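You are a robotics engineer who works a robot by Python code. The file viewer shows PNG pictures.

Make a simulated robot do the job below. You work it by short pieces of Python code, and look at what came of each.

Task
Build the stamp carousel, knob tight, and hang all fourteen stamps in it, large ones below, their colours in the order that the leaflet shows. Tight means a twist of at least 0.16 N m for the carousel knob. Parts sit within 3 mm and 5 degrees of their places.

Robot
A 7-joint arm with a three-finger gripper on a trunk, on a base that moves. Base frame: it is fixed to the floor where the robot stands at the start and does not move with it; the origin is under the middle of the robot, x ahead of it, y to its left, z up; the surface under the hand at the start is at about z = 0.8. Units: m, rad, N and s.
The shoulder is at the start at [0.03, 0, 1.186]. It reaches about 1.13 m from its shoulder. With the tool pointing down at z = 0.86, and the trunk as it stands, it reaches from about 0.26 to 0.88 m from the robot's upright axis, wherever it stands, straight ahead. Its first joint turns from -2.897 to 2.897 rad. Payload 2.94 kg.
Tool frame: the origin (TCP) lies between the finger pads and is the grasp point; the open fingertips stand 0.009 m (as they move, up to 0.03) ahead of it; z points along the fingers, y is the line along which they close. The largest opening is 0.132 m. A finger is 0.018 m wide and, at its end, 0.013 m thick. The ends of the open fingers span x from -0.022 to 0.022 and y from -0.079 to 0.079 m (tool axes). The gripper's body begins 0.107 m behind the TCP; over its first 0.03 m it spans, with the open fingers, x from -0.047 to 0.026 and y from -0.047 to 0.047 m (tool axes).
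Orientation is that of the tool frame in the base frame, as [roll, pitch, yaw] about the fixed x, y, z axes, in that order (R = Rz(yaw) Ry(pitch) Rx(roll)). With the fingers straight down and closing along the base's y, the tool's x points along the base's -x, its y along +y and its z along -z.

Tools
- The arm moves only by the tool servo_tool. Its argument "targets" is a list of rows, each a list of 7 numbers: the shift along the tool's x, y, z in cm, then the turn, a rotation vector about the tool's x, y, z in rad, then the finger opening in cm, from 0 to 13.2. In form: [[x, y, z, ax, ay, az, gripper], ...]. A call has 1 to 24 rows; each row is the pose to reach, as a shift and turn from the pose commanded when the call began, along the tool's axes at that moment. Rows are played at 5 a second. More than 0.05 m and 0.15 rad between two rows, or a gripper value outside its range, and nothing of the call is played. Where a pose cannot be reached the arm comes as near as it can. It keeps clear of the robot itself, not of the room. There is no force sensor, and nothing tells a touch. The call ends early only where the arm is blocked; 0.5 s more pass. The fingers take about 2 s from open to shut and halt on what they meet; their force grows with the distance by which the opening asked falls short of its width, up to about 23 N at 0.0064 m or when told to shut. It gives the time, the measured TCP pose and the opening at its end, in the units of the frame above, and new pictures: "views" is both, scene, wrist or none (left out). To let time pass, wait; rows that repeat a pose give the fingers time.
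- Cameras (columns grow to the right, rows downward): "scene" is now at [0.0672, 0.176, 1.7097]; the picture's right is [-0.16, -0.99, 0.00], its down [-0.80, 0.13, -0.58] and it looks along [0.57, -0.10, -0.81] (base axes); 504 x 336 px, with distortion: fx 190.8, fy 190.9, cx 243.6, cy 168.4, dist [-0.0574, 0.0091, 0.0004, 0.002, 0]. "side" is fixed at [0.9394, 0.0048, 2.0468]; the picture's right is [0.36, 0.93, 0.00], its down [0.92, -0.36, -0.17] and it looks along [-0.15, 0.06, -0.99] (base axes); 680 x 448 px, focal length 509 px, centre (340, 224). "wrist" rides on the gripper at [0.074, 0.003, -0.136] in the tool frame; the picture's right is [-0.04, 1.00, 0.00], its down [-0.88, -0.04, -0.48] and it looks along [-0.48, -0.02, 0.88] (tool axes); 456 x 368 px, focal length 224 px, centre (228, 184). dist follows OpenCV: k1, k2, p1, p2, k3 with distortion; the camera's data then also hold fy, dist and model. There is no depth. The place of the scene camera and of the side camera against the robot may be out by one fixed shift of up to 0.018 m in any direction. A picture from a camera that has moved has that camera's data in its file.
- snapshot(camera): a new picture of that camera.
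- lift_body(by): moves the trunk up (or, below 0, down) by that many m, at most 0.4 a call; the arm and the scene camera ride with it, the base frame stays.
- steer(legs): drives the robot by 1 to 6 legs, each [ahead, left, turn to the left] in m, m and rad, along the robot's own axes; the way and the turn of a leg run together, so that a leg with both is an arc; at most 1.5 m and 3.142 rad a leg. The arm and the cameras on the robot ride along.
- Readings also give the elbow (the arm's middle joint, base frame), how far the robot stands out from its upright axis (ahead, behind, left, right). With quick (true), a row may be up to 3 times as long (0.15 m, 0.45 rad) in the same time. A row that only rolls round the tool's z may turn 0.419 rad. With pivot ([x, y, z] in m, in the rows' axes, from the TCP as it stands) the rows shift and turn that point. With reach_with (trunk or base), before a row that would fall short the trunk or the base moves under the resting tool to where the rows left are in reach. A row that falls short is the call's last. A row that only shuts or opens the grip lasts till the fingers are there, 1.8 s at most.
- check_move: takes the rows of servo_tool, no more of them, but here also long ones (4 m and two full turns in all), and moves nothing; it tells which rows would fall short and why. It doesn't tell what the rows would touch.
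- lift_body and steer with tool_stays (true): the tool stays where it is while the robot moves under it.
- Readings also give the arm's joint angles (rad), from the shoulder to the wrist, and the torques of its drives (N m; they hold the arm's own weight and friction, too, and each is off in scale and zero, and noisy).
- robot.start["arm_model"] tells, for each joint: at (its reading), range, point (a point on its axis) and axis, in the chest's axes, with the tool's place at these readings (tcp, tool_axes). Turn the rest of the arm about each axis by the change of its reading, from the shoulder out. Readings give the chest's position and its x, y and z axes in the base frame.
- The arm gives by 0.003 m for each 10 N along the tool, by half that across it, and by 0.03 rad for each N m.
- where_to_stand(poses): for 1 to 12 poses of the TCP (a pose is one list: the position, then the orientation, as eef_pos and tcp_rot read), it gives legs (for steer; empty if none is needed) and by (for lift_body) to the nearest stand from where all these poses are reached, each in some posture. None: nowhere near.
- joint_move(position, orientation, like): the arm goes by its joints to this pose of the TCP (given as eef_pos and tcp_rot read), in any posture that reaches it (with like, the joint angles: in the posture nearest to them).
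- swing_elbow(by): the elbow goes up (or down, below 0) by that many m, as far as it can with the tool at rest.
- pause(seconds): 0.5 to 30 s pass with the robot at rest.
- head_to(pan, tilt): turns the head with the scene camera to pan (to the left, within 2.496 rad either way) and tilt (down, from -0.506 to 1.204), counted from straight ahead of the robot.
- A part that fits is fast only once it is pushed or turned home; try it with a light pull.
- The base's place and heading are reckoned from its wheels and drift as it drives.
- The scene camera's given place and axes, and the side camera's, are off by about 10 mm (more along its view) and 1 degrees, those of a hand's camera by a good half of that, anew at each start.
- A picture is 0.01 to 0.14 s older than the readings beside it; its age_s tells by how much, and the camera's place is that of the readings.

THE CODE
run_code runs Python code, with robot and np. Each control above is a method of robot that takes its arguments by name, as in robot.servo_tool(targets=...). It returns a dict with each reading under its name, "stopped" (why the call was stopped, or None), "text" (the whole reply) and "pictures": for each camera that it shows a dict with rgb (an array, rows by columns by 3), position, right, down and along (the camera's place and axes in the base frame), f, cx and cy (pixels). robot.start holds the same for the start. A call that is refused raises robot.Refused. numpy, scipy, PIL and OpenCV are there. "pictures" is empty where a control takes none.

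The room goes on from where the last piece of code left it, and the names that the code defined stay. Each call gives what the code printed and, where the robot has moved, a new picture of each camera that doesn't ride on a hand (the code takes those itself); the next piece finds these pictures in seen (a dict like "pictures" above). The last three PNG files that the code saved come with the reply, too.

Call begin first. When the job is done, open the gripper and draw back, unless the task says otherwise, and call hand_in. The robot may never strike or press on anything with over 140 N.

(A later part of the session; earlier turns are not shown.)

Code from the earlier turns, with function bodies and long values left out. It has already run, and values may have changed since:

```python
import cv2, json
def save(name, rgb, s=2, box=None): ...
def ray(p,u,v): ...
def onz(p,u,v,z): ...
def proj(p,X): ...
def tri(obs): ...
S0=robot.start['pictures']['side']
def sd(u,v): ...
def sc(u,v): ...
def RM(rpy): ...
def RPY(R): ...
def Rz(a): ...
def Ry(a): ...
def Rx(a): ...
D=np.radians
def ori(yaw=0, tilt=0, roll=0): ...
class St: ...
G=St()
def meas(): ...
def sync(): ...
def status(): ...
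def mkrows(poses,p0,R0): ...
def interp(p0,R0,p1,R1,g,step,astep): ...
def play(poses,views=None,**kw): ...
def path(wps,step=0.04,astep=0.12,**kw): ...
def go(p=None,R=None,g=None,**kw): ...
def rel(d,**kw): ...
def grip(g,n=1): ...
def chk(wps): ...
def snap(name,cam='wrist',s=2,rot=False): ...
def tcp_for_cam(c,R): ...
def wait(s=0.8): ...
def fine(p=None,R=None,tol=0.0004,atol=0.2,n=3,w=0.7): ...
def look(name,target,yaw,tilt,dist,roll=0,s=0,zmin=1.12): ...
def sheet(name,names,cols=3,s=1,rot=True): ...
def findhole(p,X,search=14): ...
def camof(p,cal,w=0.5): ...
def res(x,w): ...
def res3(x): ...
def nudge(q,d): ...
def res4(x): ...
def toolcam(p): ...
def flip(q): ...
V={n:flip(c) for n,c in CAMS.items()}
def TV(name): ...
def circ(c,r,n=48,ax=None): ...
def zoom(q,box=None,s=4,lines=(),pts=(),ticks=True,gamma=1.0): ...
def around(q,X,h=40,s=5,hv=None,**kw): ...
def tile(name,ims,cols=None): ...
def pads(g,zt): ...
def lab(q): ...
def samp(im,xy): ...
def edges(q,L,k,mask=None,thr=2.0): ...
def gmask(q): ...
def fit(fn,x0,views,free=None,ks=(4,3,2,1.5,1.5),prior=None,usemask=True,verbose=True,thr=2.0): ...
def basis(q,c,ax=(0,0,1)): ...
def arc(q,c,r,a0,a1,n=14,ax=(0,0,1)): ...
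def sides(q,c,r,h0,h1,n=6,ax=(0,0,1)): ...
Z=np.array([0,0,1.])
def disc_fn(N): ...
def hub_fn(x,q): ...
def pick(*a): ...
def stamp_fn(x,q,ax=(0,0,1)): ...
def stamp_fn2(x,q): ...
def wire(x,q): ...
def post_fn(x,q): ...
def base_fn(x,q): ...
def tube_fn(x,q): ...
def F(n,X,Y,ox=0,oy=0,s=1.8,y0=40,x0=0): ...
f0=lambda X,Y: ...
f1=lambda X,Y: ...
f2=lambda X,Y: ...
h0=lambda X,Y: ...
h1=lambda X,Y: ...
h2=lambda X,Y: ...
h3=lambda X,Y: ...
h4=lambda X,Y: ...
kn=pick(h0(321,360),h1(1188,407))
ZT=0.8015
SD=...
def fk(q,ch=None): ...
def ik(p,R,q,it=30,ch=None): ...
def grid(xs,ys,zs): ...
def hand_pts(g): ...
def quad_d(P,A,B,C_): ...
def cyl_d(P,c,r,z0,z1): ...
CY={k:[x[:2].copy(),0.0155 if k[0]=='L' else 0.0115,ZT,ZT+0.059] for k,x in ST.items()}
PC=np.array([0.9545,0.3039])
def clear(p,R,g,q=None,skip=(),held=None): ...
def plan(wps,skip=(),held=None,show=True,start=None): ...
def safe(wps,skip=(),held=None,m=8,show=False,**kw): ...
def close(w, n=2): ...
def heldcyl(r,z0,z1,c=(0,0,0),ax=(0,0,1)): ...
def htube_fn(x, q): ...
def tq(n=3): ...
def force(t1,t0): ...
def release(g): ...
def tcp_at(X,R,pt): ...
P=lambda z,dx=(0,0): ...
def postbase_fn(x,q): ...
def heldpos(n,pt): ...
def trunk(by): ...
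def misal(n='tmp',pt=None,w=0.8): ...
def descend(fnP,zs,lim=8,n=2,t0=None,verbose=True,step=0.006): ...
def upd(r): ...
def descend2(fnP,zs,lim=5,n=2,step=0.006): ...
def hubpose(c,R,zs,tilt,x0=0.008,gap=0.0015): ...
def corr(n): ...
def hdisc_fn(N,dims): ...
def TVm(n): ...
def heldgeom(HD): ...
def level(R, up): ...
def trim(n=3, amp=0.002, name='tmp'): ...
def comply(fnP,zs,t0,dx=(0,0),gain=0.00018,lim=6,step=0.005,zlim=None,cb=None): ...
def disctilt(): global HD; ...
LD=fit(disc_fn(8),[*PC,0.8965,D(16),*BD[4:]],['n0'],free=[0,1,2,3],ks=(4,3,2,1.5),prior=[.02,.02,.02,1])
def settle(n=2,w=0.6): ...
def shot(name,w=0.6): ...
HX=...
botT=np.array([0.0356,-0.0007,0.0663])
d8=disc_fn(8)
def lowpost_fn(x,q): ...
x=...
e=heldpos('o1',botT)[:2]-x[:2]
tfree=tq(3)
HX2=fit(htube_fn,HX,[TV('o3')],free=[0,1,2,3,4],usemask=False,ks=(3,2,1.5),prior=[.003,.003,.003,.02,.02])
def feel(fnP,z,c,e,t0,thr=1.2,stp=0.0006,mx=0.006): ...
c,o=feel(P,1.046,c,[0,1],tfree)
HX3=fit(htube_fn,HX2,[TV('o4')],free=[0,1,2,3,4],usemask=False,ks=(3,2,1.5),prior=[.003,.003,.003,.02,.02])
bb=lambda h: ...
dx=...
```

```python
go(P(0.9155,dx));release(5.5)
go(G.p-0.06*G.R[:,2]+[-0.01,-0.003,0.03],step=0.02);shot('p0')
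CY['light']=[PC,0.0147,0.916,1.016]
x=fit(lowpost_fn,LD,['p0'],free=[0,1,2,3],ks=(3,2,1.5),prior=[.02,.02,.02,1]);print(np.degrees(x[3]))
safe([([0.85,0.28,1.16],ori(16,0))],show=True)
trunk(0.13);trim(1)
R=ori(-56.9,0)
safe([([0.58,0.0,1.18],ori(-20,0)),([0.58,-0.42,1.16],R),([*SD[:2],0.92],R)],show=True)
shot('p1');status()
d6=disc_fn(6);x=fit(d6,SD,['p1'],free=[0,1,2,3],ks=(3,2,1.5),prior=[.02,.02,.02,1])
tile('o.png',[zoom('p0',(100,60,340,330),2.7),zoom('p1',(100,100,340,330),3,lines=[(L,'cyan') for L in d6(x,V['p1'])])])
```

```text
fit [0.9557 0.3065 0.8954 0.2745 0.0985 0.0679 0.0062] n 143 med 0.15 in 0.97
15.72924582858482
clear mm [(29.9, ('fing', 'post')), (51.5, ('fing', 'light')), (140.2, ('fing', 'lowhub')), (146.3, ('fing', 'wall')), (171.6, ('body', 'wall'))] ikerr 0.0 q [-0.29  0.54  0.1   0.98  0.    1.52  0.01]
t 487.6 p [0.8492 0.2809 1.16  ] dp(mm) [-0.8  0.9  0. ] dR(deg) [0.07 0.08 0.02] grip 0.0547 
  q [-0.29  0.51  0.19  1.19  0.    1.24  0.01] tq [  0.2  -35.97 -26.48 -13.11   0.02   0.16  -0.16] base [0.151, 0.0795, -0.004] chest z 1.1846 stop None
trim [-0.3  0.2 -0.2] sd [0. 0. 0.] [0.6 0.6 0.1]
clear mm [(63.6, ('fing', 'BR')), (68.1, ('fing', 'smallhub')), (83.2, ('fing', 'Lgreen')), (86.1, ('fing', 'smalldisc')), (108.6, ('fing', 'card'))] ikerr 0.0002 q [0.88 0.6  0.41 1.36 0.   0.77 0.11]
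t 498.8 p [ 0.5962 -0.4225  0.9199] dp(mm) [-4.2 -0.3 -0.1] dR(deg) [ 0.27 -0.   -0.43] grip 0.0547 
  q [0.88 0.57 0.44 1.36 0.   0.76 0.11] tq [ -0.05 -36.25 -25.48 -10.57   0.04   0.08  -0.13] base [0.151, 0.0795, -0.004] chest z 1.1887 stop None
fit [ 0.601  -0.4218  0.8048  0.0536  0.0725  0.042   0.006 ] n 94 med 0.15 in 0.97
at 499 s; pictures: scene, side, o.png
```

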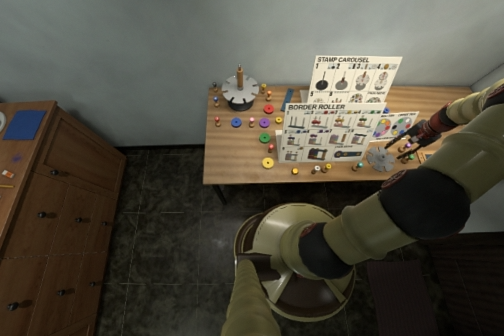

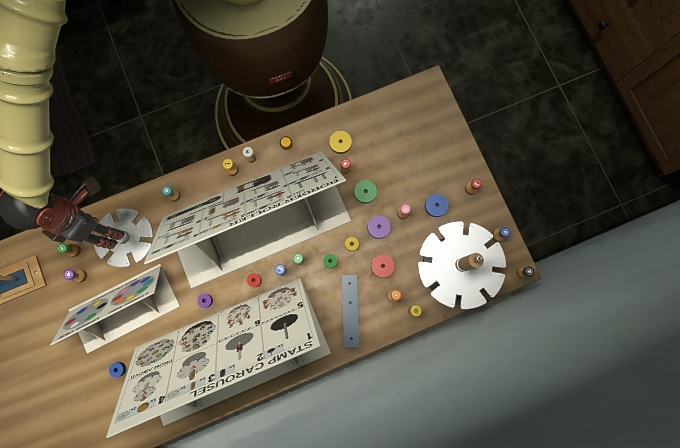

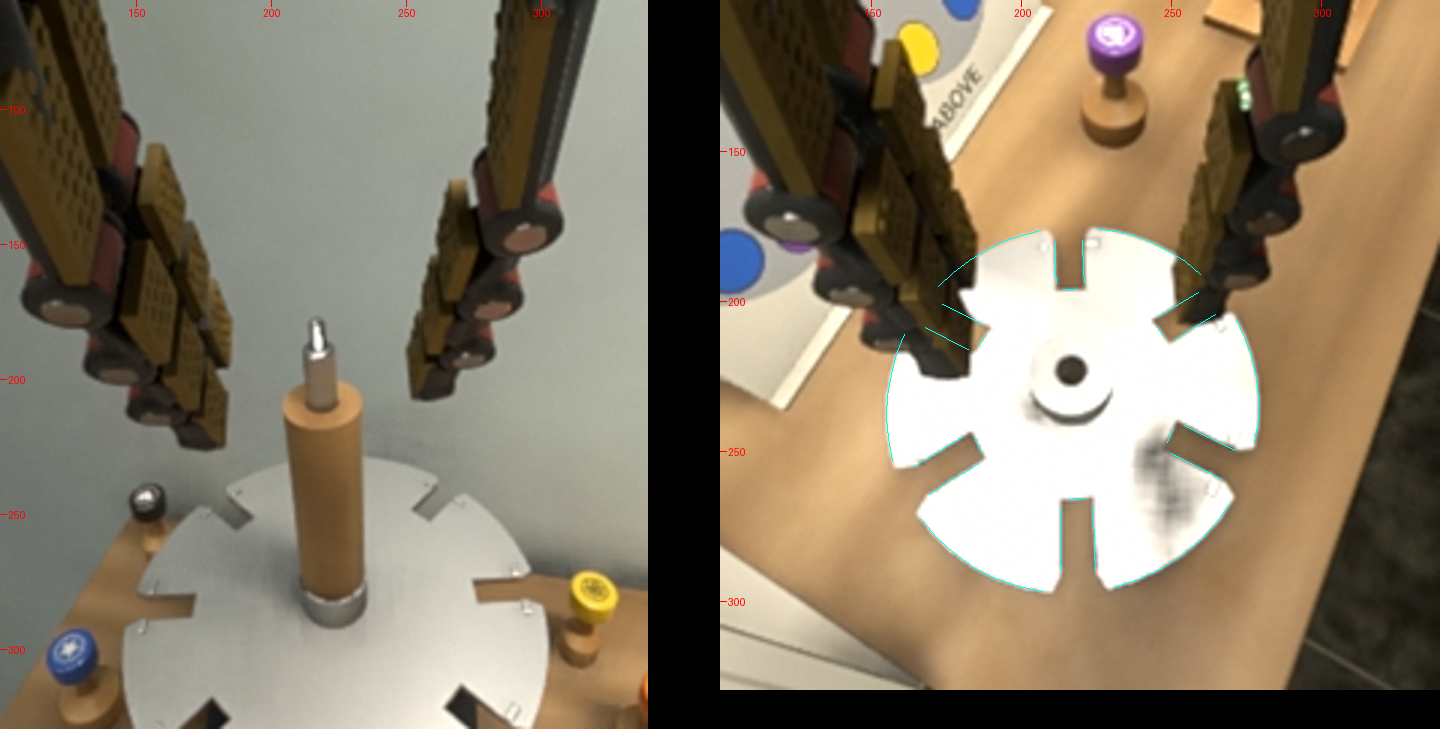

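```python
pg=np.array([x[0],x[1],x[2]+0.032])+corr('p1')
safe([(pg+Z*0.015,R,4.6)],skip=['smallhub','smalldisc'],step=0.02,show=True);shot('p2')
x=fit(d6,x,['p2'],free=[0,1,2,3],ks=(3,2,1.5),prior=[.02,.02,.02,1])
pg=np.array([x[0],x[1],x[2]+0.032])+corr('p2');go(pg,step=0.006);settle()
print(close(3.15));shot('p3',0)
hf=hdisc_fn(6,SD[4:7])
HD=fit(hf,[0,0,0.032,0,0,0],[TVm('p3')],ks=(4,3,2,1.5),prior=[.005,.005,.005,.05,.05,.1]);print(np.degrees(HD[3:]))
rel([0,0,0.015],step=0.004);shot('p4');status()
HD=fit(hf,HD,[TVm('p4')],ks=(4,3,2,1.5),prior=[.005,.005,.005,.05,.05,.1]);print(np.degrees(HD[3:]))
zoom(TVm('p4'),(100,100,340,330),3,lines=[(L,'cyan') for L in hf(HD,None)]).save('o.png')
```

```text
clear mm [(21.4, ('fing', 'table')), (58.4, ('fing', 'card')), (61.9, ('fing', 'BR')), (71.5, ('body', 'BR')), (75.6, ('fing', 'Lgreen'))] ikerr 0.0002 q [ 0.86  0.68  0.47  1.31 -0.    0.68  0.13]
fit [ 0.6009 -0.4229  0.8035  0.0593  0.0725  0.042   0.006 ] n 81 med 0.28 in 0.84
0.0307
fit [-0.0002  0.0001  0.0311  0.0034 -0.0002  0.0063] n 81 med 0.23 in 0.8
[ 0.1926 -0.0095  0.3601]
t 508.4 p [ 0.6008 -0.4221  0.8501] dp(mm) [-3.4  0.8 -1.4] dR(deg) [ 0.02 -0.03 -0.32] grip 0.0307 
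  q [0.87 0.67 0.48 1.32 0.   0.67 0.13] tq [ -0.04 -38.86 -26.3   -9.91  -0.06   0.09  -0.12] base [0.151, 0.0795, -0.004] chest z 1.1888 stop None
fit [-0.0002 -0.      0.0311 -0.0003 -0.0051  0.0076] n 84 med 0.23 in 0.8
[-0.0182 -0.2901  0.4339]
at 508 s; pictures: scene, side, o.png
```

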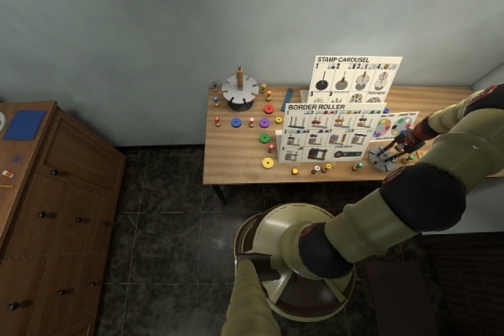

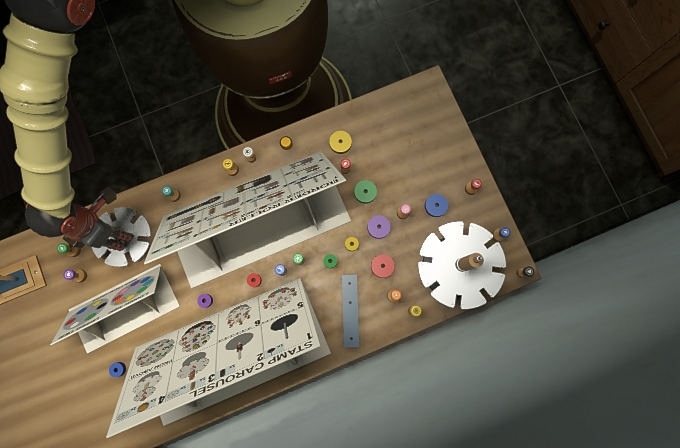

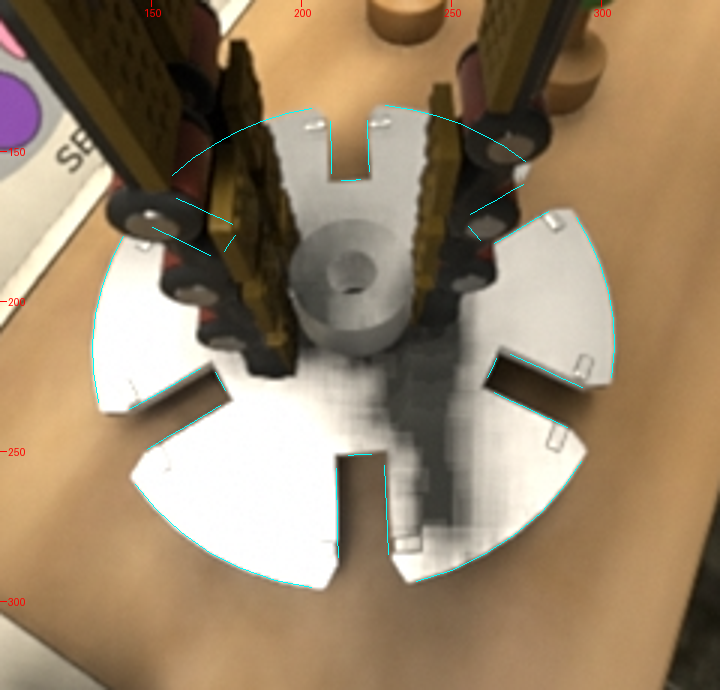

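```python
for k in('smallhub','smalldisc'): CY.pop(k,None)
up,cT=heldgeom(HD);up=-Z;botT=cT-0.004*up
H=np.vstack([circ(botT,0.074,24,up),circ(botT,0.04,12,up)])
R=ori(15.7,0)
safe([([0.59,-0.43,0.95],None),([0.56,-0.42,1.16],None),([0.58,0.0,1.18],ori(-20,0)),([0.80,0.28,1.16],R),(P(1.10,(-0.028,0.10)),R)],held=H,show=True,step=0.035,astep=0.1)
trim(1);shot('q0')
go(P(1.10,(0.028,-0.10)));shot('q1')
def top_fn(x,q):
    c=np.array([x[0],x[1],0]);return sides(q,c,0.0056,1.02,1.037,5)+sides(q,c,0.0147,0.93,1.012,10)+[arc(q,c+Z*x[2],0.0147,-80,80,10),arc(q,c+Z*x[2],0.0147,100,150,4),arc(q,c+Z*x[2],0.0147,210,260,4)]
tile('o.png',[zoom(n,(40,100,420,368),2,lines=[(L,'cyan') for L in top_fn([*PC,1.016],V[n])+d8(LD,V[n])]) for n in('q0','q1')])
```

```text
clear mm [(29.4, ('held', 'Lgreen')), (33.9, ('held', 'BR')), (35.0, ('fing', 'table')), (35.8, ('held', 'card')), (43.7, ('held', 'Lpurple'))] ikerr 0.0002 q [-0.42  1.    0.02  0.63 -0.    1.49  0.14]
trim [-0.2 -0.1 -1.6] sd [0. 0. 0.] [-2.8  0.7 -2.7]
at 525 s; pictures: scene, side, o.png
```

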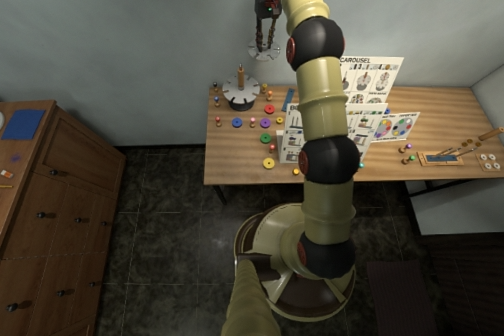

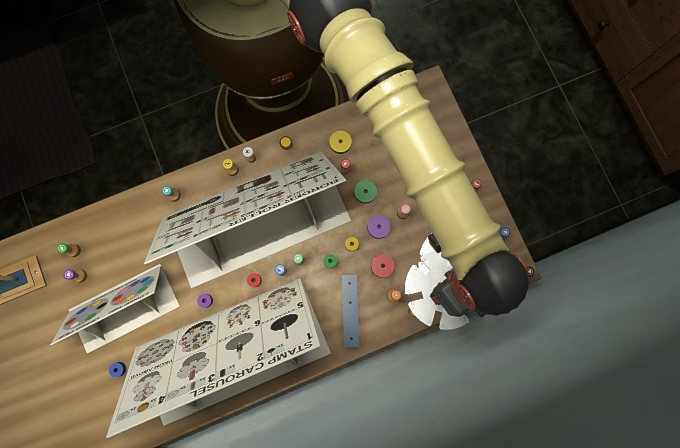

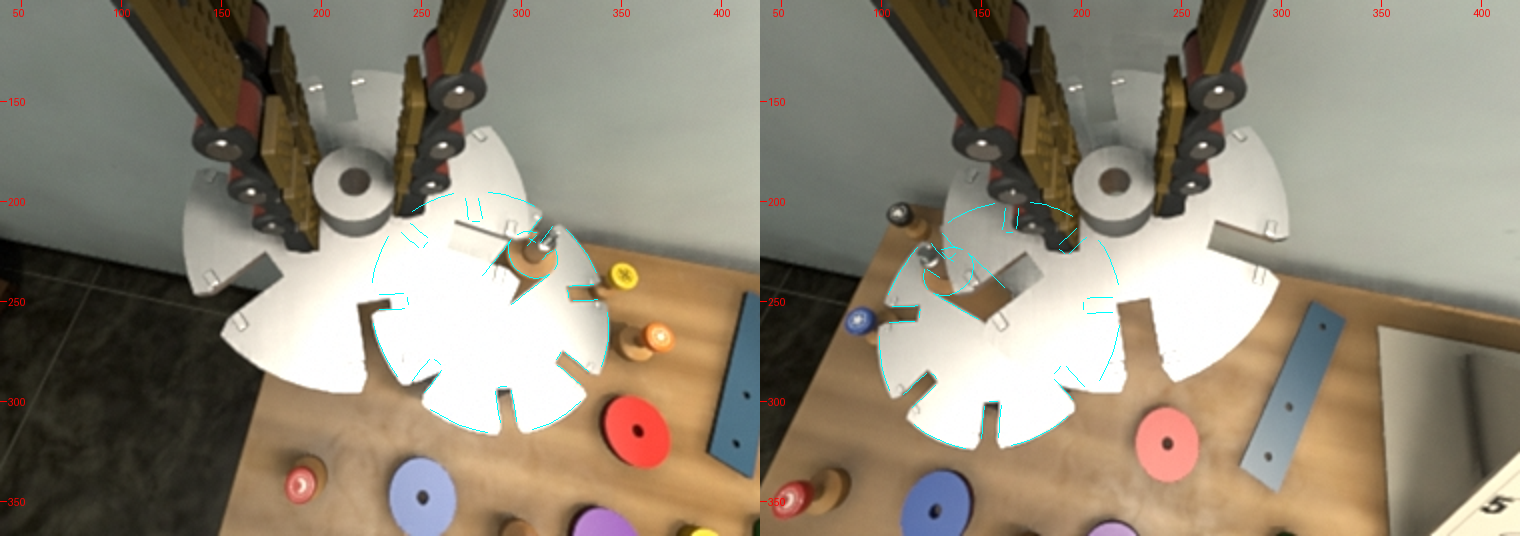

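```python
for n in('q0','q1'):
    best=None
    for a in(-0.12,0.12):
        h=fit(hf,[*HD[:5],a],[TVm(n)],ks=(4,3,2,1.5),prior=[.005,.005,.005,.05,.05,.1],verbose=False)
        if best is None or fit.q[1]*fit.q[0]>best[0]: best=(fit.q[1]*fit.q[0],h)
    print(best[0],best[1][:3],np.degrees(best[1][3:]))
HD=best[1]
def maskheld(n,pts):
    q=V[n];m=gmask(q).astype(np.uint8).copy();cv2.fillConvexPoly(m,cv2.convexHull(proj(TV(n),pts).round().astype(np.int32)),1);q['mask']=m>0
for n in('q0','q1'):
    maskheld(n,circ(cT,0.076));x=fit(d8,LD,[n],free=[0,1,3],ks=(3,2,1.5),prior=[.02,.02,1])
def sidediff(name='d.png',ref=None):
    s=snap('sx','side',s=0);d=np.abs(s['rgb'].astype(int)-(ref or S0)['rgb'].astype(int)).sum(2);save(name,np.clip(d*2,0,255),1)
sidediff()
tile('o.png',[around(n,[*PC,1.035],25,8,pts=[[*PC,1.053],[*PC,1.041]]) for n in('q0','q1')])
```

```text
57.0 [-0.0003 -0.0003  0.0316] [ 0.0488 -0.5095  6.6712]
56.0 [-0.0005 -0.0003  0.0317] [ 0.2259 -0.5661  6.7889]
fit [0.9541 0.3038 0.8957 0.2806 0.0985 0.0679 0.0062] n 74 med 0.2 in 0.93
fit [0.955  0.3051 0.8957 0.271  0.0985 0.0679 0.0062] n 70 med 0.1 in 1.0
at 525 s; pictures: d.png, o.png
```

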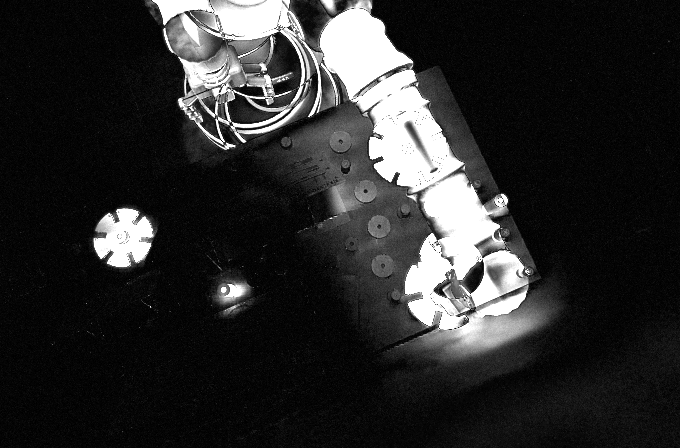

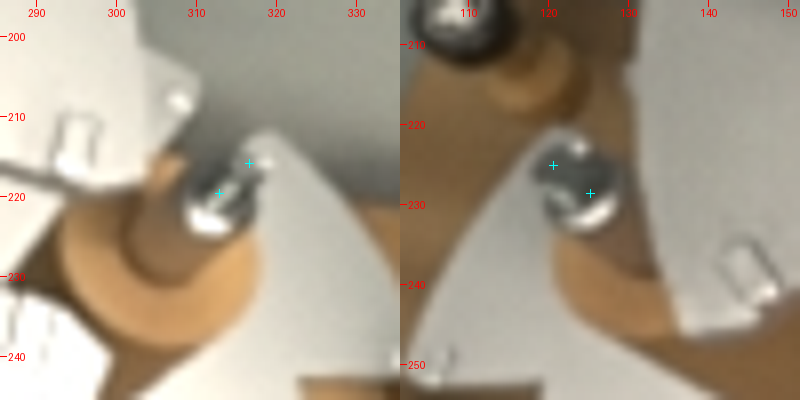

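```python
PC=np.array([0.9549,0.3044])
botT=np.array([-0.0003,-0.0002,0.0355]);R=ori(9.0,0)
go(P(1.085),R,step=0.02,astep=0.04);go(P(1.066),step=0.01);trim(2)
shot('q2');maskheld('q2',circ(cT,0.076));x=fit(d8,LD,['q2'],free=[0,1,3],ks=(3,2,1.5),prior=[.02,.02,1]);print(heldpos('q2',botT))
HD=fit(hf,HD,[TVm('q2')],ks=(4,3,2,1.5),prior=[.005,.005,.005,.05,.05,.1]);print(np.degrees(HD[3:]))
tfree=tq(3)
dx,z,ok=comply(P,[1.056,1.05,1.045,1.042,1.04,1.038,1.034,1.028,1.022,1.019,1.017,1.0155,1.014,1.0125,1.011],tfree,dx=(0.0004,0),zlim=4,lim=8)
shot('q3',0);print(heldpos('q3',botT));tile('o.png',[zoom(n,(120,120,320,310),4) for n in('q2','q3')])
```

```text
trim [ 0.7 -1.   1.3] sd [0.2 0.2 0.4] [-1.4  1.9 -0.9]
fit [0.9549 0.304  0.8957 0.2692 0.0985 0.0679 0.0062] n 30 med 0.12 in 0.87
[0.9543 0.3047 1.0652]
fit [-0.0005 -0.0004  0.0316  0.0039 -0.0122  0.119 ] n 54 med 0.25 in 0.85
[ 0.2228 -0.6983  6.8158]
1.056 F [ 0.1 -0.1 -0.1] dx [0.4 0. ] dp [-1.1  1.5 -2. ] 
1.05 F [ 0.  -0.   0.2] dx [0.4 0. ] dp [-0.9  0.3 -0.3] 
1.045 F [-0.2 -0.   0.1] dx [0.4 0. ] dp [-0.4 -0.2  0.2] 
1.042 F [ 0.1 -0.1  0. ] dx [0.4 0. ] dp [-1.9  1.2  0.1] 
1.04 F [-0.  -0.1 -0.1] dx [0.4 0. ] dp [-1.   0.9  0.4] 
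1.038 F [ 0.4 -0.3  0.2] dx [0.4 0. ] dp [-2.4  1.6 -0.1] 
1.034 F [ 0.4 -0.3 -0. ] dx [0.4 0. ] dp [ 0.5  0.1 -0.3] 
1.028 F [ 1.2 -0.7  0.5] dx [0.4 0. ] dp [-1.  -1.3 -1.2] 
1.022 F [ 1.1 -0.9  0.7] dx [ 0.5 -0. ] dp [-0.8  0.8  0.1] 
1.019 F [ 1.3 -1.4 -0.1] dx [ 0.6 -0. ] dp [-0.1  0.5  0.4] 
1.017 F [-0.5 -2.  -0. ] dx [ 0.7 -0.2] dp [-0.5 -0.2 -0.9] 
1.0155 F [ 0.2 -3.9  1.1] dx [ 0.7 -0.4] dp [-0.5  0.1  0.6] 
1.014 F [-0.2 -0.4  4.4] dx [ 0.7 -1. ] dp [-0.6  0.5  2. ] 
force limit
[0.9553 0.3043 1.0151]
at 556 s; pictures: scene, side, o.png
```

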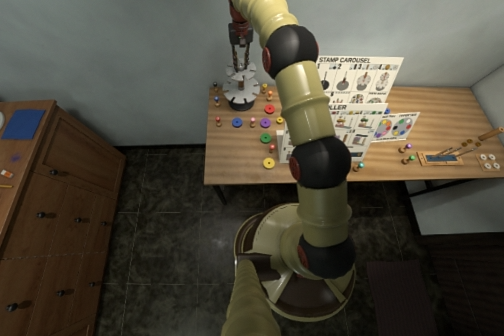

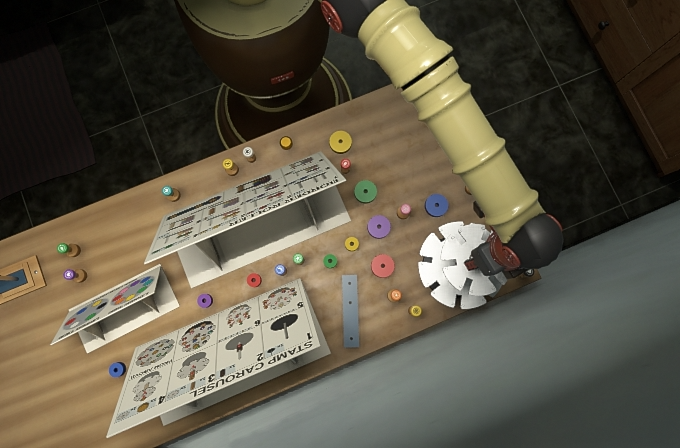

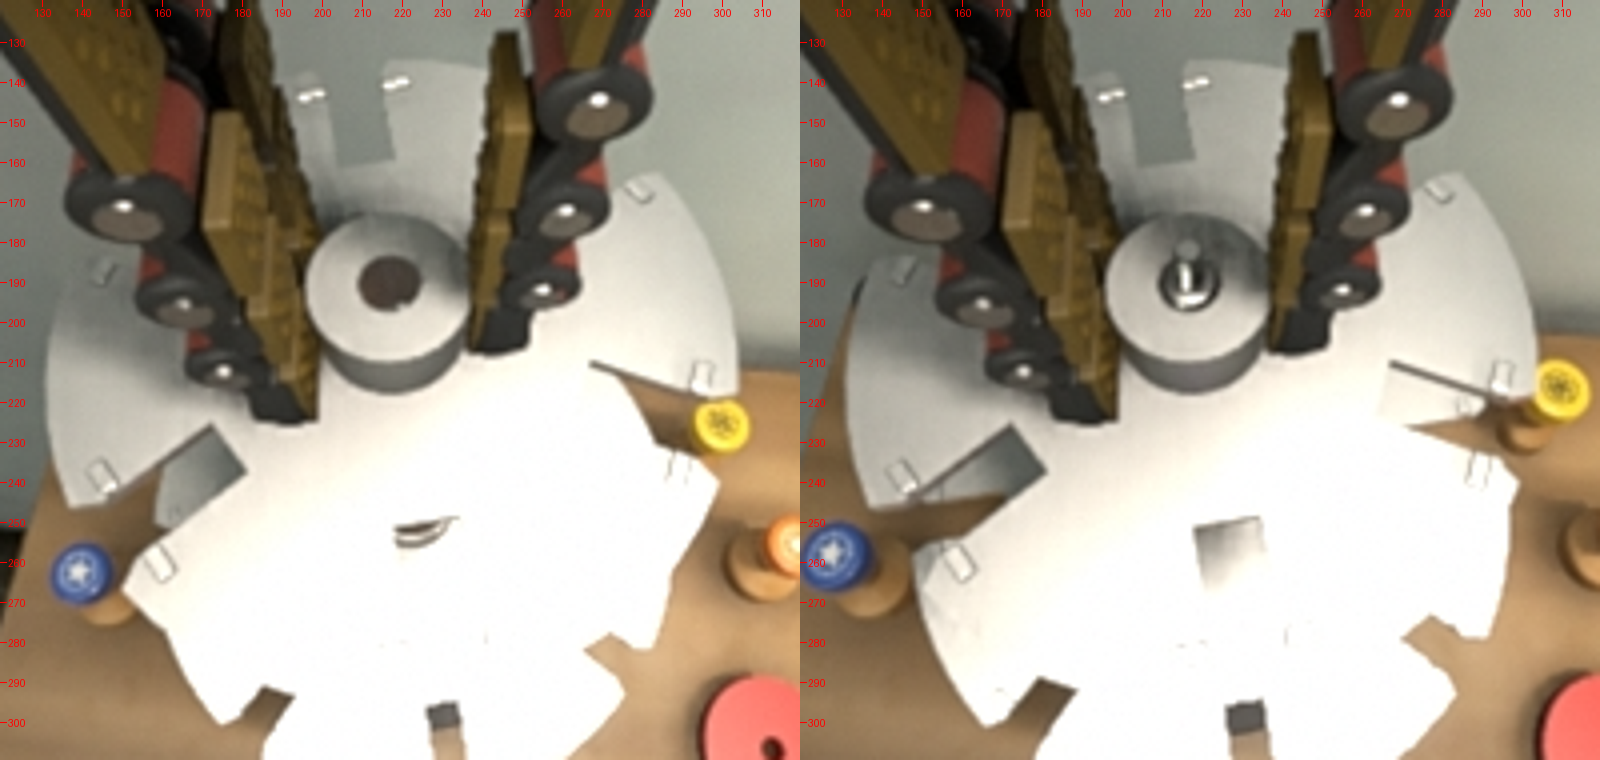

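```python
go(P(1.0155,dx));release(5.5)
rel([0,0,0.05],step=0.015);shot('r0')
CY['updisc']=[PC,0.0728,1.0155,1.022];CY['uphub']=[PC,0.016,1.0155,1.038]
safe([([0.90,0.29,1.13],ori(16,20)),([0.88,0.283,1.06],ori(16,45),8)],show=True);shot('r1');status()
safe([([0.70,0.28,1.12],ori(0,10)),([0.53,0.16,1.0],ori(-60,5)),([0.52,0.07,0.90],ori(-90,25),8)],show=True);shot('r2');status()
safe([([0.52,0.07,0.88],ori(-90,40),8)],show=True);shot('r3');status()
tile('o.png',[zoom('r1',(130,110,310,330),3.5),around('r1',[*PC,1.04],22,12),around('r2',kn-Z*0.015,25,10),around('r3',kn-Z*0.015,25,10)],2)
```

```text
clear mm [(12.1, ('fing', 'updisc')), (32.3, ('fing', 'post')), (41.7, ('fing', 'uphub')), (60.3, ('fing', 'light'))] ikerr 0.0002 q [-0.28  0.17  0.65  1.6  -0.   -0.06  0.  ]
t 564.7 p [0.8796 0.2844 1.0586] dp(mm) [-0.4  1.4 -1.4] dR(deg) [ 0.22 -0.09 -0.02] grip 0.0804 
  q [-0.28  0.17  0.65  1.6  -0.02 -0.07  0.02] tq [  0.31 -29.33 -25.68 -11.67  -0.01  -1.5   -0.1 ] base [0.151, 0.0795, -0.004] chest z 1.1895 stop None
clear mm [(23.6, ('fing', 'updisc')), (27.2, ('fing', 'BR')), (33.6, ('fing', 'BRrib1')), (55.5, ('fing', 'knob')), (59.5, ('fing', 'uphub'))] ikerr 0.0632 q [-0.29  0.53  0.04  2.46  2.06 -0.48 -0.22]
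clear mm [(23.6, ('fing', 'updisc')), (27.2, ('fing', 'BR')), (33.6, ('fing', 'BRrib1')), (55.5, ('fing', 'knob')), (59.5, ('fing', 'uphub'))] ikerr 0.0632 q [-0.29  0.53  0.04  2.46  2.06 -0.48 -0.22]
Traceback (most recent call last):
  File "code51", line 6, in <module>
    safe([([0.70,0.28,1.12],ori(0,10)),([0.53,0.16,1.0],ori(-60,5)),([0.52,0.07,0.90],ori(-90,25),8)],show=True);shot('r2');status()
    ~~~~^^^^^^^^^^^^^^^^^^^^^^^^^^^^^^^^^^^^^^^^^^^^^^^^^^^^^^^^^^^^^^^^^^^^^^^^^^^^^^^^^^^^^^^^^^^^^^^^^^^^^^^^
  File "code22", line 76, in safe
    plan(wps,skip,held,True);raise RuntimeError('clearance')
                             ^^^^^^^^^^^^^^^^^^^^^^^^^^^^^^^
RuntimeError: clearance
at 565 s; pictures: scene, side
```

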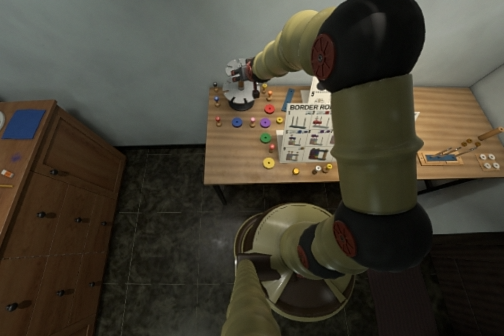

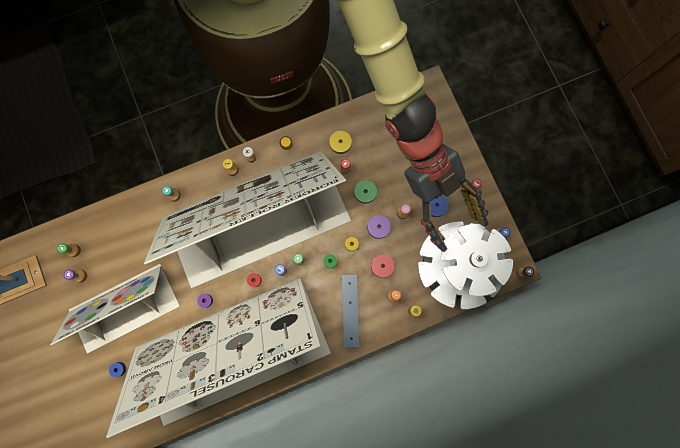

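```python
safe([([0.87,0.28,1.13],ori(16,15))],show=True);status()
safe([([0.70,0.28,1.12],ori(0,0)),([0.52,0.18,1.05],ori(-70,0)),([0.51,0.08,0.90],ori(-90,25),6)],show=True);shot('r2');status()
safe([([0.51,0.08,0.88],ori(-90,40),6)],show=True);shot('r3');status()
tile('o.png',[zoom('r1',(130,110,310,260),3.5),around('r1',[*PC,1.04],22,12),around('r2',kn-Z*0.015,25,10),around('r3',kn-Z*0.015,25,10)],2)
```

```text
clear mm [(22.7, ('fing', 'updisc')), (53.0, ('fing', 'uphub')), (56.7, ('fing', 'post')), (67.7, ('fing', 'light'))] ikerr 0.0001 q [-0.28  0.37  0.37  1.31  0.    0.84 -0.  ]
t 566.2 p [0.868  0.2818 1.1286] dp(mm) [-2.   1.8 -1.4] dR(deg) [-0.02 -0.26 -0.23] grip 0.0804 
  q [-0.29  0.34  0.38  1.33 -0.    0.83  0.01] tq [ -0.19 -33.89 -26.58 -12.86   0.    -0.54  -0.08] base [0.151, 0.0795, -0.004] chest z 1.1897 stop None
clear mm [(43.2, ('fing', 'BR')), (50.1, ('fing', 'knob')), (54.1, ('fing', 'BRrib1')), (63.5, ('fing', 'table')), (69.3, ('fing', 'ringyellow'))] ikerr 0.0002 q [-0.33 -0.1   0.98  1.94 -0.77  0.61  2.6 ]
t 572.0 p [0.5092 0.0809 0.8986] dp(mm) [-0.8  0.9 -1.4] dR(deg) [ 0.19 -0.19  0.1 ] grip 0.0604 
  q [-0.33 -0.09  0.96  1.96 -0.78  0.6   2.61] tq [ -0.01 -17.79 -19.19  -5.01  -0.41   0.86  -0.11] base [0.151, 0.0795, -0.004] chest z 1.1888 stop None
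clear mm [(33.1, ('fing', 'BR')), (33.4, ('fing', 'knob')), (42.7, ('fing', 'table')), (56.8, ('fing', 'ringyellow')), (57.7, ('fing', 'BRrib1'))] ikerr 0.0 q [-0.47  0.06  1.04  1.79 -0.88  0.83  2.85]
t 575.0 p [0.5108 0.0824 0.8766] dp(mm) [ 0.8  2.4 -3.4] dR(deg) [ 0.06 -0.2   0.01] grip 0.0604 
  q [-0.48  0.05  1.05  1.8  -0.88  0.83  2.86] tq [  0.04 -20.46 -18.54  -3.73  -0.41   1.41  -0.07] base [0.151, 0.0795, -0.004] chest z 1.1885 stop None
at 575 s; pictures: scene, side, o.png
```

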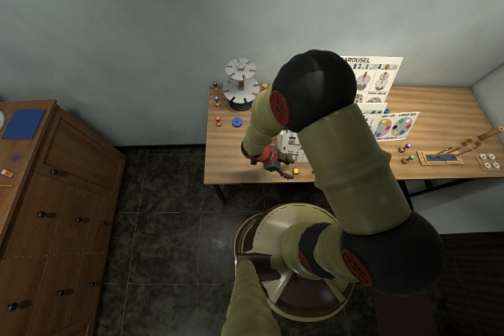

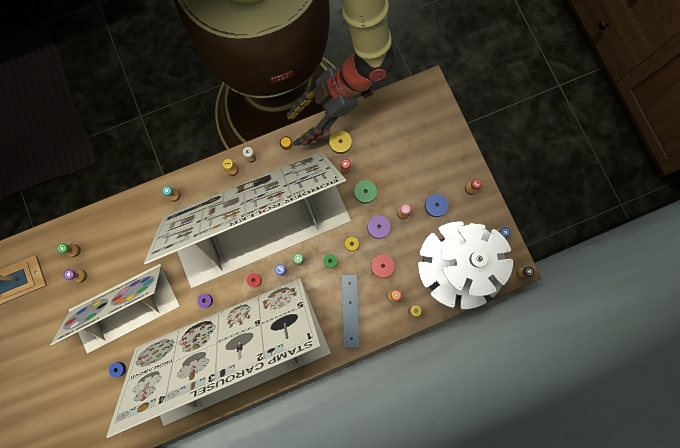

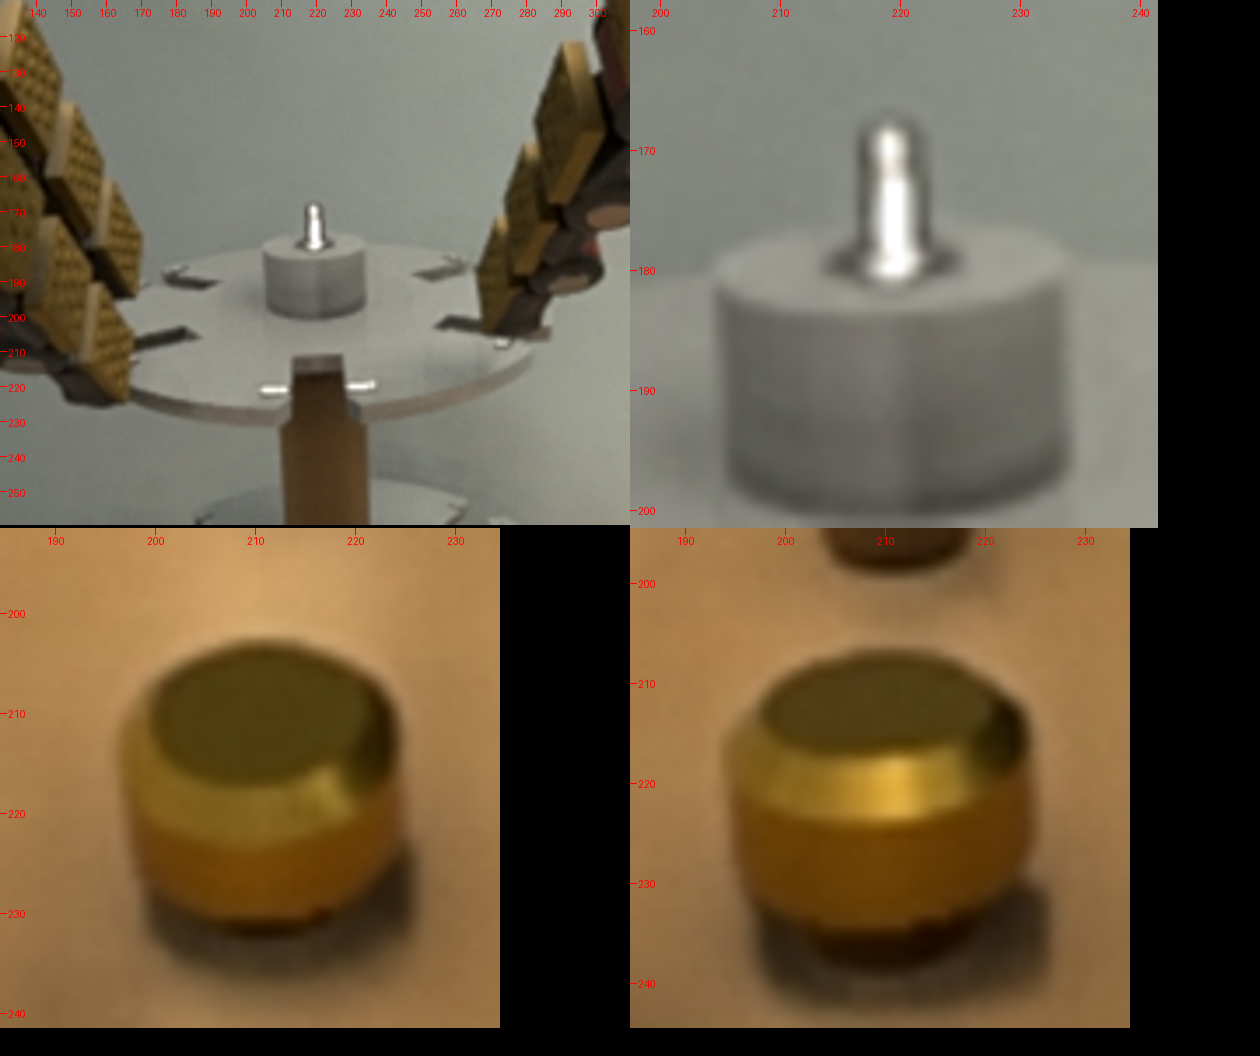

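```python
def knob_fn(x,q,ax=(0,0,1)):
    # x,y,z0,r,h1,h2,rt,H
    c=np.array(x[:3]);A=np.array(ax,float)
    return [*sides(q,c,x[3],x[4]+.001,x[5]-.001,5,ax),arc(q,c+A*x[4],x[3],-70,70,10,ax),arc(q,c+A*x[5],x[3],-70,70,10,ax),arc(q,c+A*x[7],x[6],0,360,20,ax)]
KN=fit(knob_fn,[*kn[:2],ZT,0.014,0.010,0.022,0.011,0.028],['r2','r3','c12','c20','h0','h1'],free=[0,1,3,4,5,6,7],ks=(3,2,1.5),prior=[.005]*7)
UD=fit(d6,[*PC,1.0195,D(15.7),*SD[4:]],['r0','r1'],free=[0,1,2,3],ks=(3,2,1.5),prior=[.02,.02,.02,1]);print(np.degrees(UD[3]))
for v in(167,180): o,d=ray(V['r1'],219,v);t=((PC-o[:2])@d[:2])/(d[:2]@d[:2]);print(o+t*d)
tile('o.png',[around(n,kn-Z*0.015,25,10,lines=[(L,'cyan') for L in knob_fn(KN,V[n])+[arc(V[n],KN[:3],0.009,-70,70)]]) for n in('r2','r3')]+[zoom('r0',(130,130,310,310),2.8,lines=[(L,'cyan') for L in d6(UD,V['r0'])])])
```

```text
fit [0.5207 0.0327 0.8015 0.0133 0.0058 0.0259 0.012  0.0245] n 237 med 0.37 in 0.75
fit [0.9554 0.3049 1.0209 0.2911 0.0725 0.042  0.006 ] n 128 med 0.29 in 0.74
16.680076605633136
[0.9548 0.3047 1.0539]
[0.9546 0.3053 1.0395]
at 575 s; pictures: o.png
```

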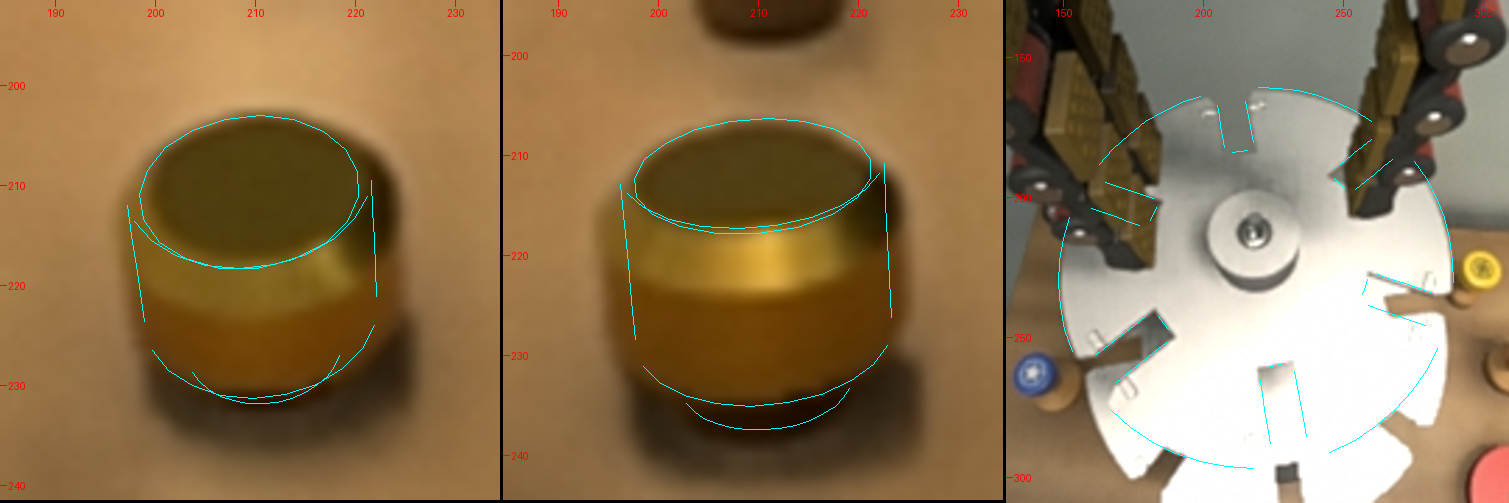

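```python
tile('o.png',[zoom('c5',(20,50,180,210),4,gamma=0.5),zoom('e3',(120,50,280,210),4,gamma=0.5)])
R=ori(-45,0)
safe([([0.51,0.07,0.93],ori(-80,15)),([*KN[:2],0.93],R),([*KN[:2],0.875],R,4.6)],show=True);shot('s0');status()
KN[3:]=[0.0152,0.008,0.020,0.012,0.025]
def knobtop_fn(x,q,ax=(0,0,1)):
    c=np.array(x[:3]);A=np.array(ax,float);return [arc(q,c+A*x[7],x[6],0,360,24,ax)]+sides(q,c,x[3],x[4]+.001,x[5]-.001,5,ax)
x=fit(knobtop_fn,KN,['s0'],free=[0,1,6],ks=(3,2,1.5),prior=[.005]*3)
around('s0',kn-Z*0.015,25,10,lines=[(L,'cyan') for L in knob_fn(x,V['s0'])]).save('k.png')
```

```text
clear mm [(15.9, ('fing', 'knob')), (25.2, ('body', 'BRrib1')), (27.4, ('fing', 'BR')), (28.3, ('fing', 'BRrib1')), (52.4, ('fing', 'table'))] ikerr 0.0001 q [0.14 0.27 0.45 2.26 0.01 0.16 0.63]
t 579.7 p [0.5223 0.034  0.8694] dp(mm) [ 1.6  1.3 -5.6] dR(deg) [ 0.23 -0.06 -0.07] grip 0.0463 
  q [0.14 0.26 0.52 2.23 0.04 0.13 0.61] tq [  0.26 -21.2  -16.22  -3.38  -0.06   0.05  -0.14] base [0.151, 0.0795, -0.004] chest z 1.1951 stop None
fit [0.5206 0.0328 0.8015 0.0152 0.008  0.02   0.0122 0.025 ] n 34 med 0.09 in 1.0
at 580 s; pictures: scene, side, o.png, k.png
```

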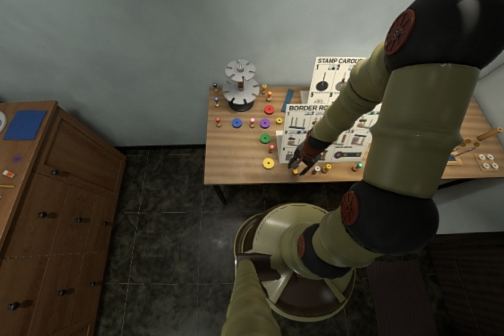

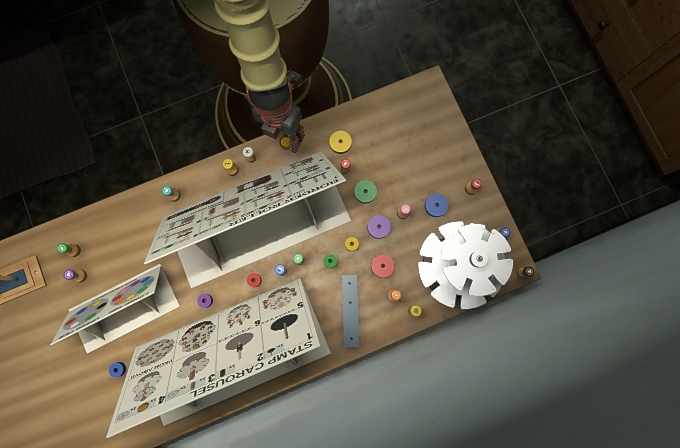

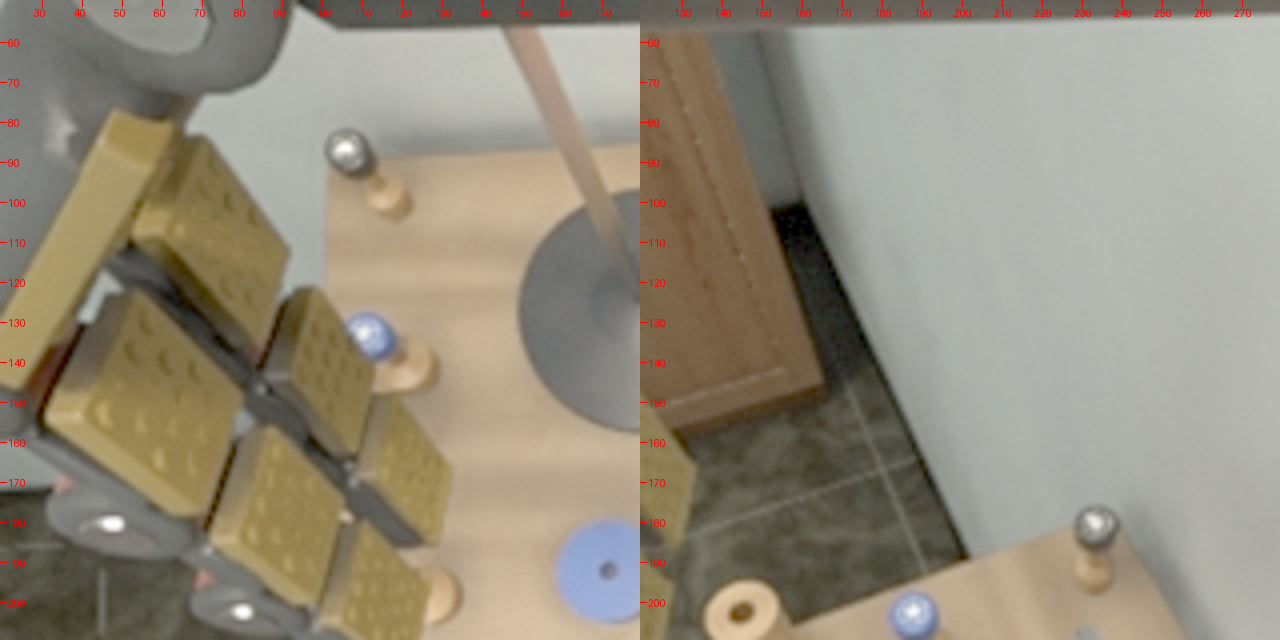

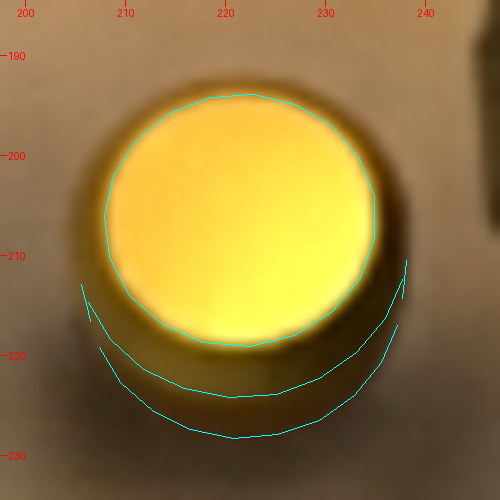

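```python
for uv,z in [((199,189),0),((186,160),0),((201.5,188),0.08),((189,161),0.08),((162,103),0.08)]: print(onz(V['e3'],*uv,z))
print('table edge',onz(V['e3'],255,203,ZT),onz(V['e3'],243,183,ZT),onz(V['c5'],150,87,ZT))
pg=np.array([x[0],x[1],ZT+0.0055+0.029])
go(pg+corr('s0')+Z*0.012,step=0.012);shot('s1');status()
x=fit(knobtop_fn,x,['s1'],free=[0,1],ks=(3,2,1.5),prior=[.005]*2)
pg=np.array([x[0],x[1],ZT+0.0055+0.029]);go(pg+corr('s1'),step=0.005);shot('s2');status()
print(close(3.0));shot('s3',0)
def hknob_fn(x,q):
    ax=Ry(x[3])@Rx(x[4])@-Z;return knobtop_fn([*(np.array(x[:3])-ax*0.025),*KN[3:6],0.0122,0.025],q,ax)[:1]
HK=fit(hknob_fn,[0,0,0.0095,0,0],[TV('s3')],free=[0,1,2],usemask=False,ks=(3,2,1.5),prior=[.003]*3)
rel([0,0,0.03],step=0.008);shot('s4');status()
HK=fit(hknob_fn,HK,[TV('s4')],free=[0,1,2],usemask=False,ks=(3,2,1.5),prior=[.003]*3)
tile('o.png',[zoom(TV(n),(180,150,260,235),7,lines=[(L,'cyan') for L in hknob_fn(HK,TV(n))]) for n in('s3','s4')])
```

```text
[1.0358 1.0077 0.    ]
[1.0269 1.2764 0.    ]
[1.0445 0.9578 0.08  ]
[1.0357 1.1922 0.08  ]
[1.0096 1.8623 0.08  ]
table edge [1.062  0.4135 0.8015] [1.0595 0.4728 0.8015] [1.0584 0.3779 0.8015]
t 582.0 p [0.5208 0.0318 0.8493] dp(mm) [ 1.9  1.2 -3.2] dR(deg) [ 0.23 -0.06 -0.07] grip 0.0463 
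  q [0.15 0.3  0.55 2.2  0.06 0.09 0.58] tq [  0.13 -21.72 -16.    -2.7   -0.08   0.14  -0.13] base [0.151, 0.0795, -0.004] chest z 1.1951 stop None
fit [0.5206 0.0328 0.8015 0.0152 0.008  0.02   0.0122 0.025 ] n 31 med 0.16 in 0.94
t 584.5 p [0.5192 0.0321 0.8351] dp(mm) [ 0.5  0.7 -4.2] dR(deg) [ 0.23 -0.06 -0.13] grip 0.0463 
  q [0.14 0.32 0.57 2.18 0.09 0.06 0.56] tq [  0.17 -22.43 -15.76  -2.47  -0.1    0.06  -0.21] base [0.151, 0.0795, -0.004] chest z 1.1951 stop None
0.0312
fit [-0.0013  0.0003  0.0099  0.      0.    ] n 20 med 0.09 in 0.9
t 589.2 p [0.518  0.0319 0.8649] dp(mm) [-0.7  0.5 -4.4] dR(deg) [ 0.06 -0.31 -0.01] grip 0.0309 
  q [0.14 0.26 0.53 2.23 0.03 0.11 0.61] tq [  0.17 -22.1  -16.38  -3.25  -0.13   0.06  -0.17] base [0.151, 0.0795, -0.004] chest z 1.1951 stop None
fit [ 0.0011 -0.0001  0.0041  0.      0.    ] n 23 med 0.24 in 0.78
at 589 s; pictures: scene, side, o.png
```

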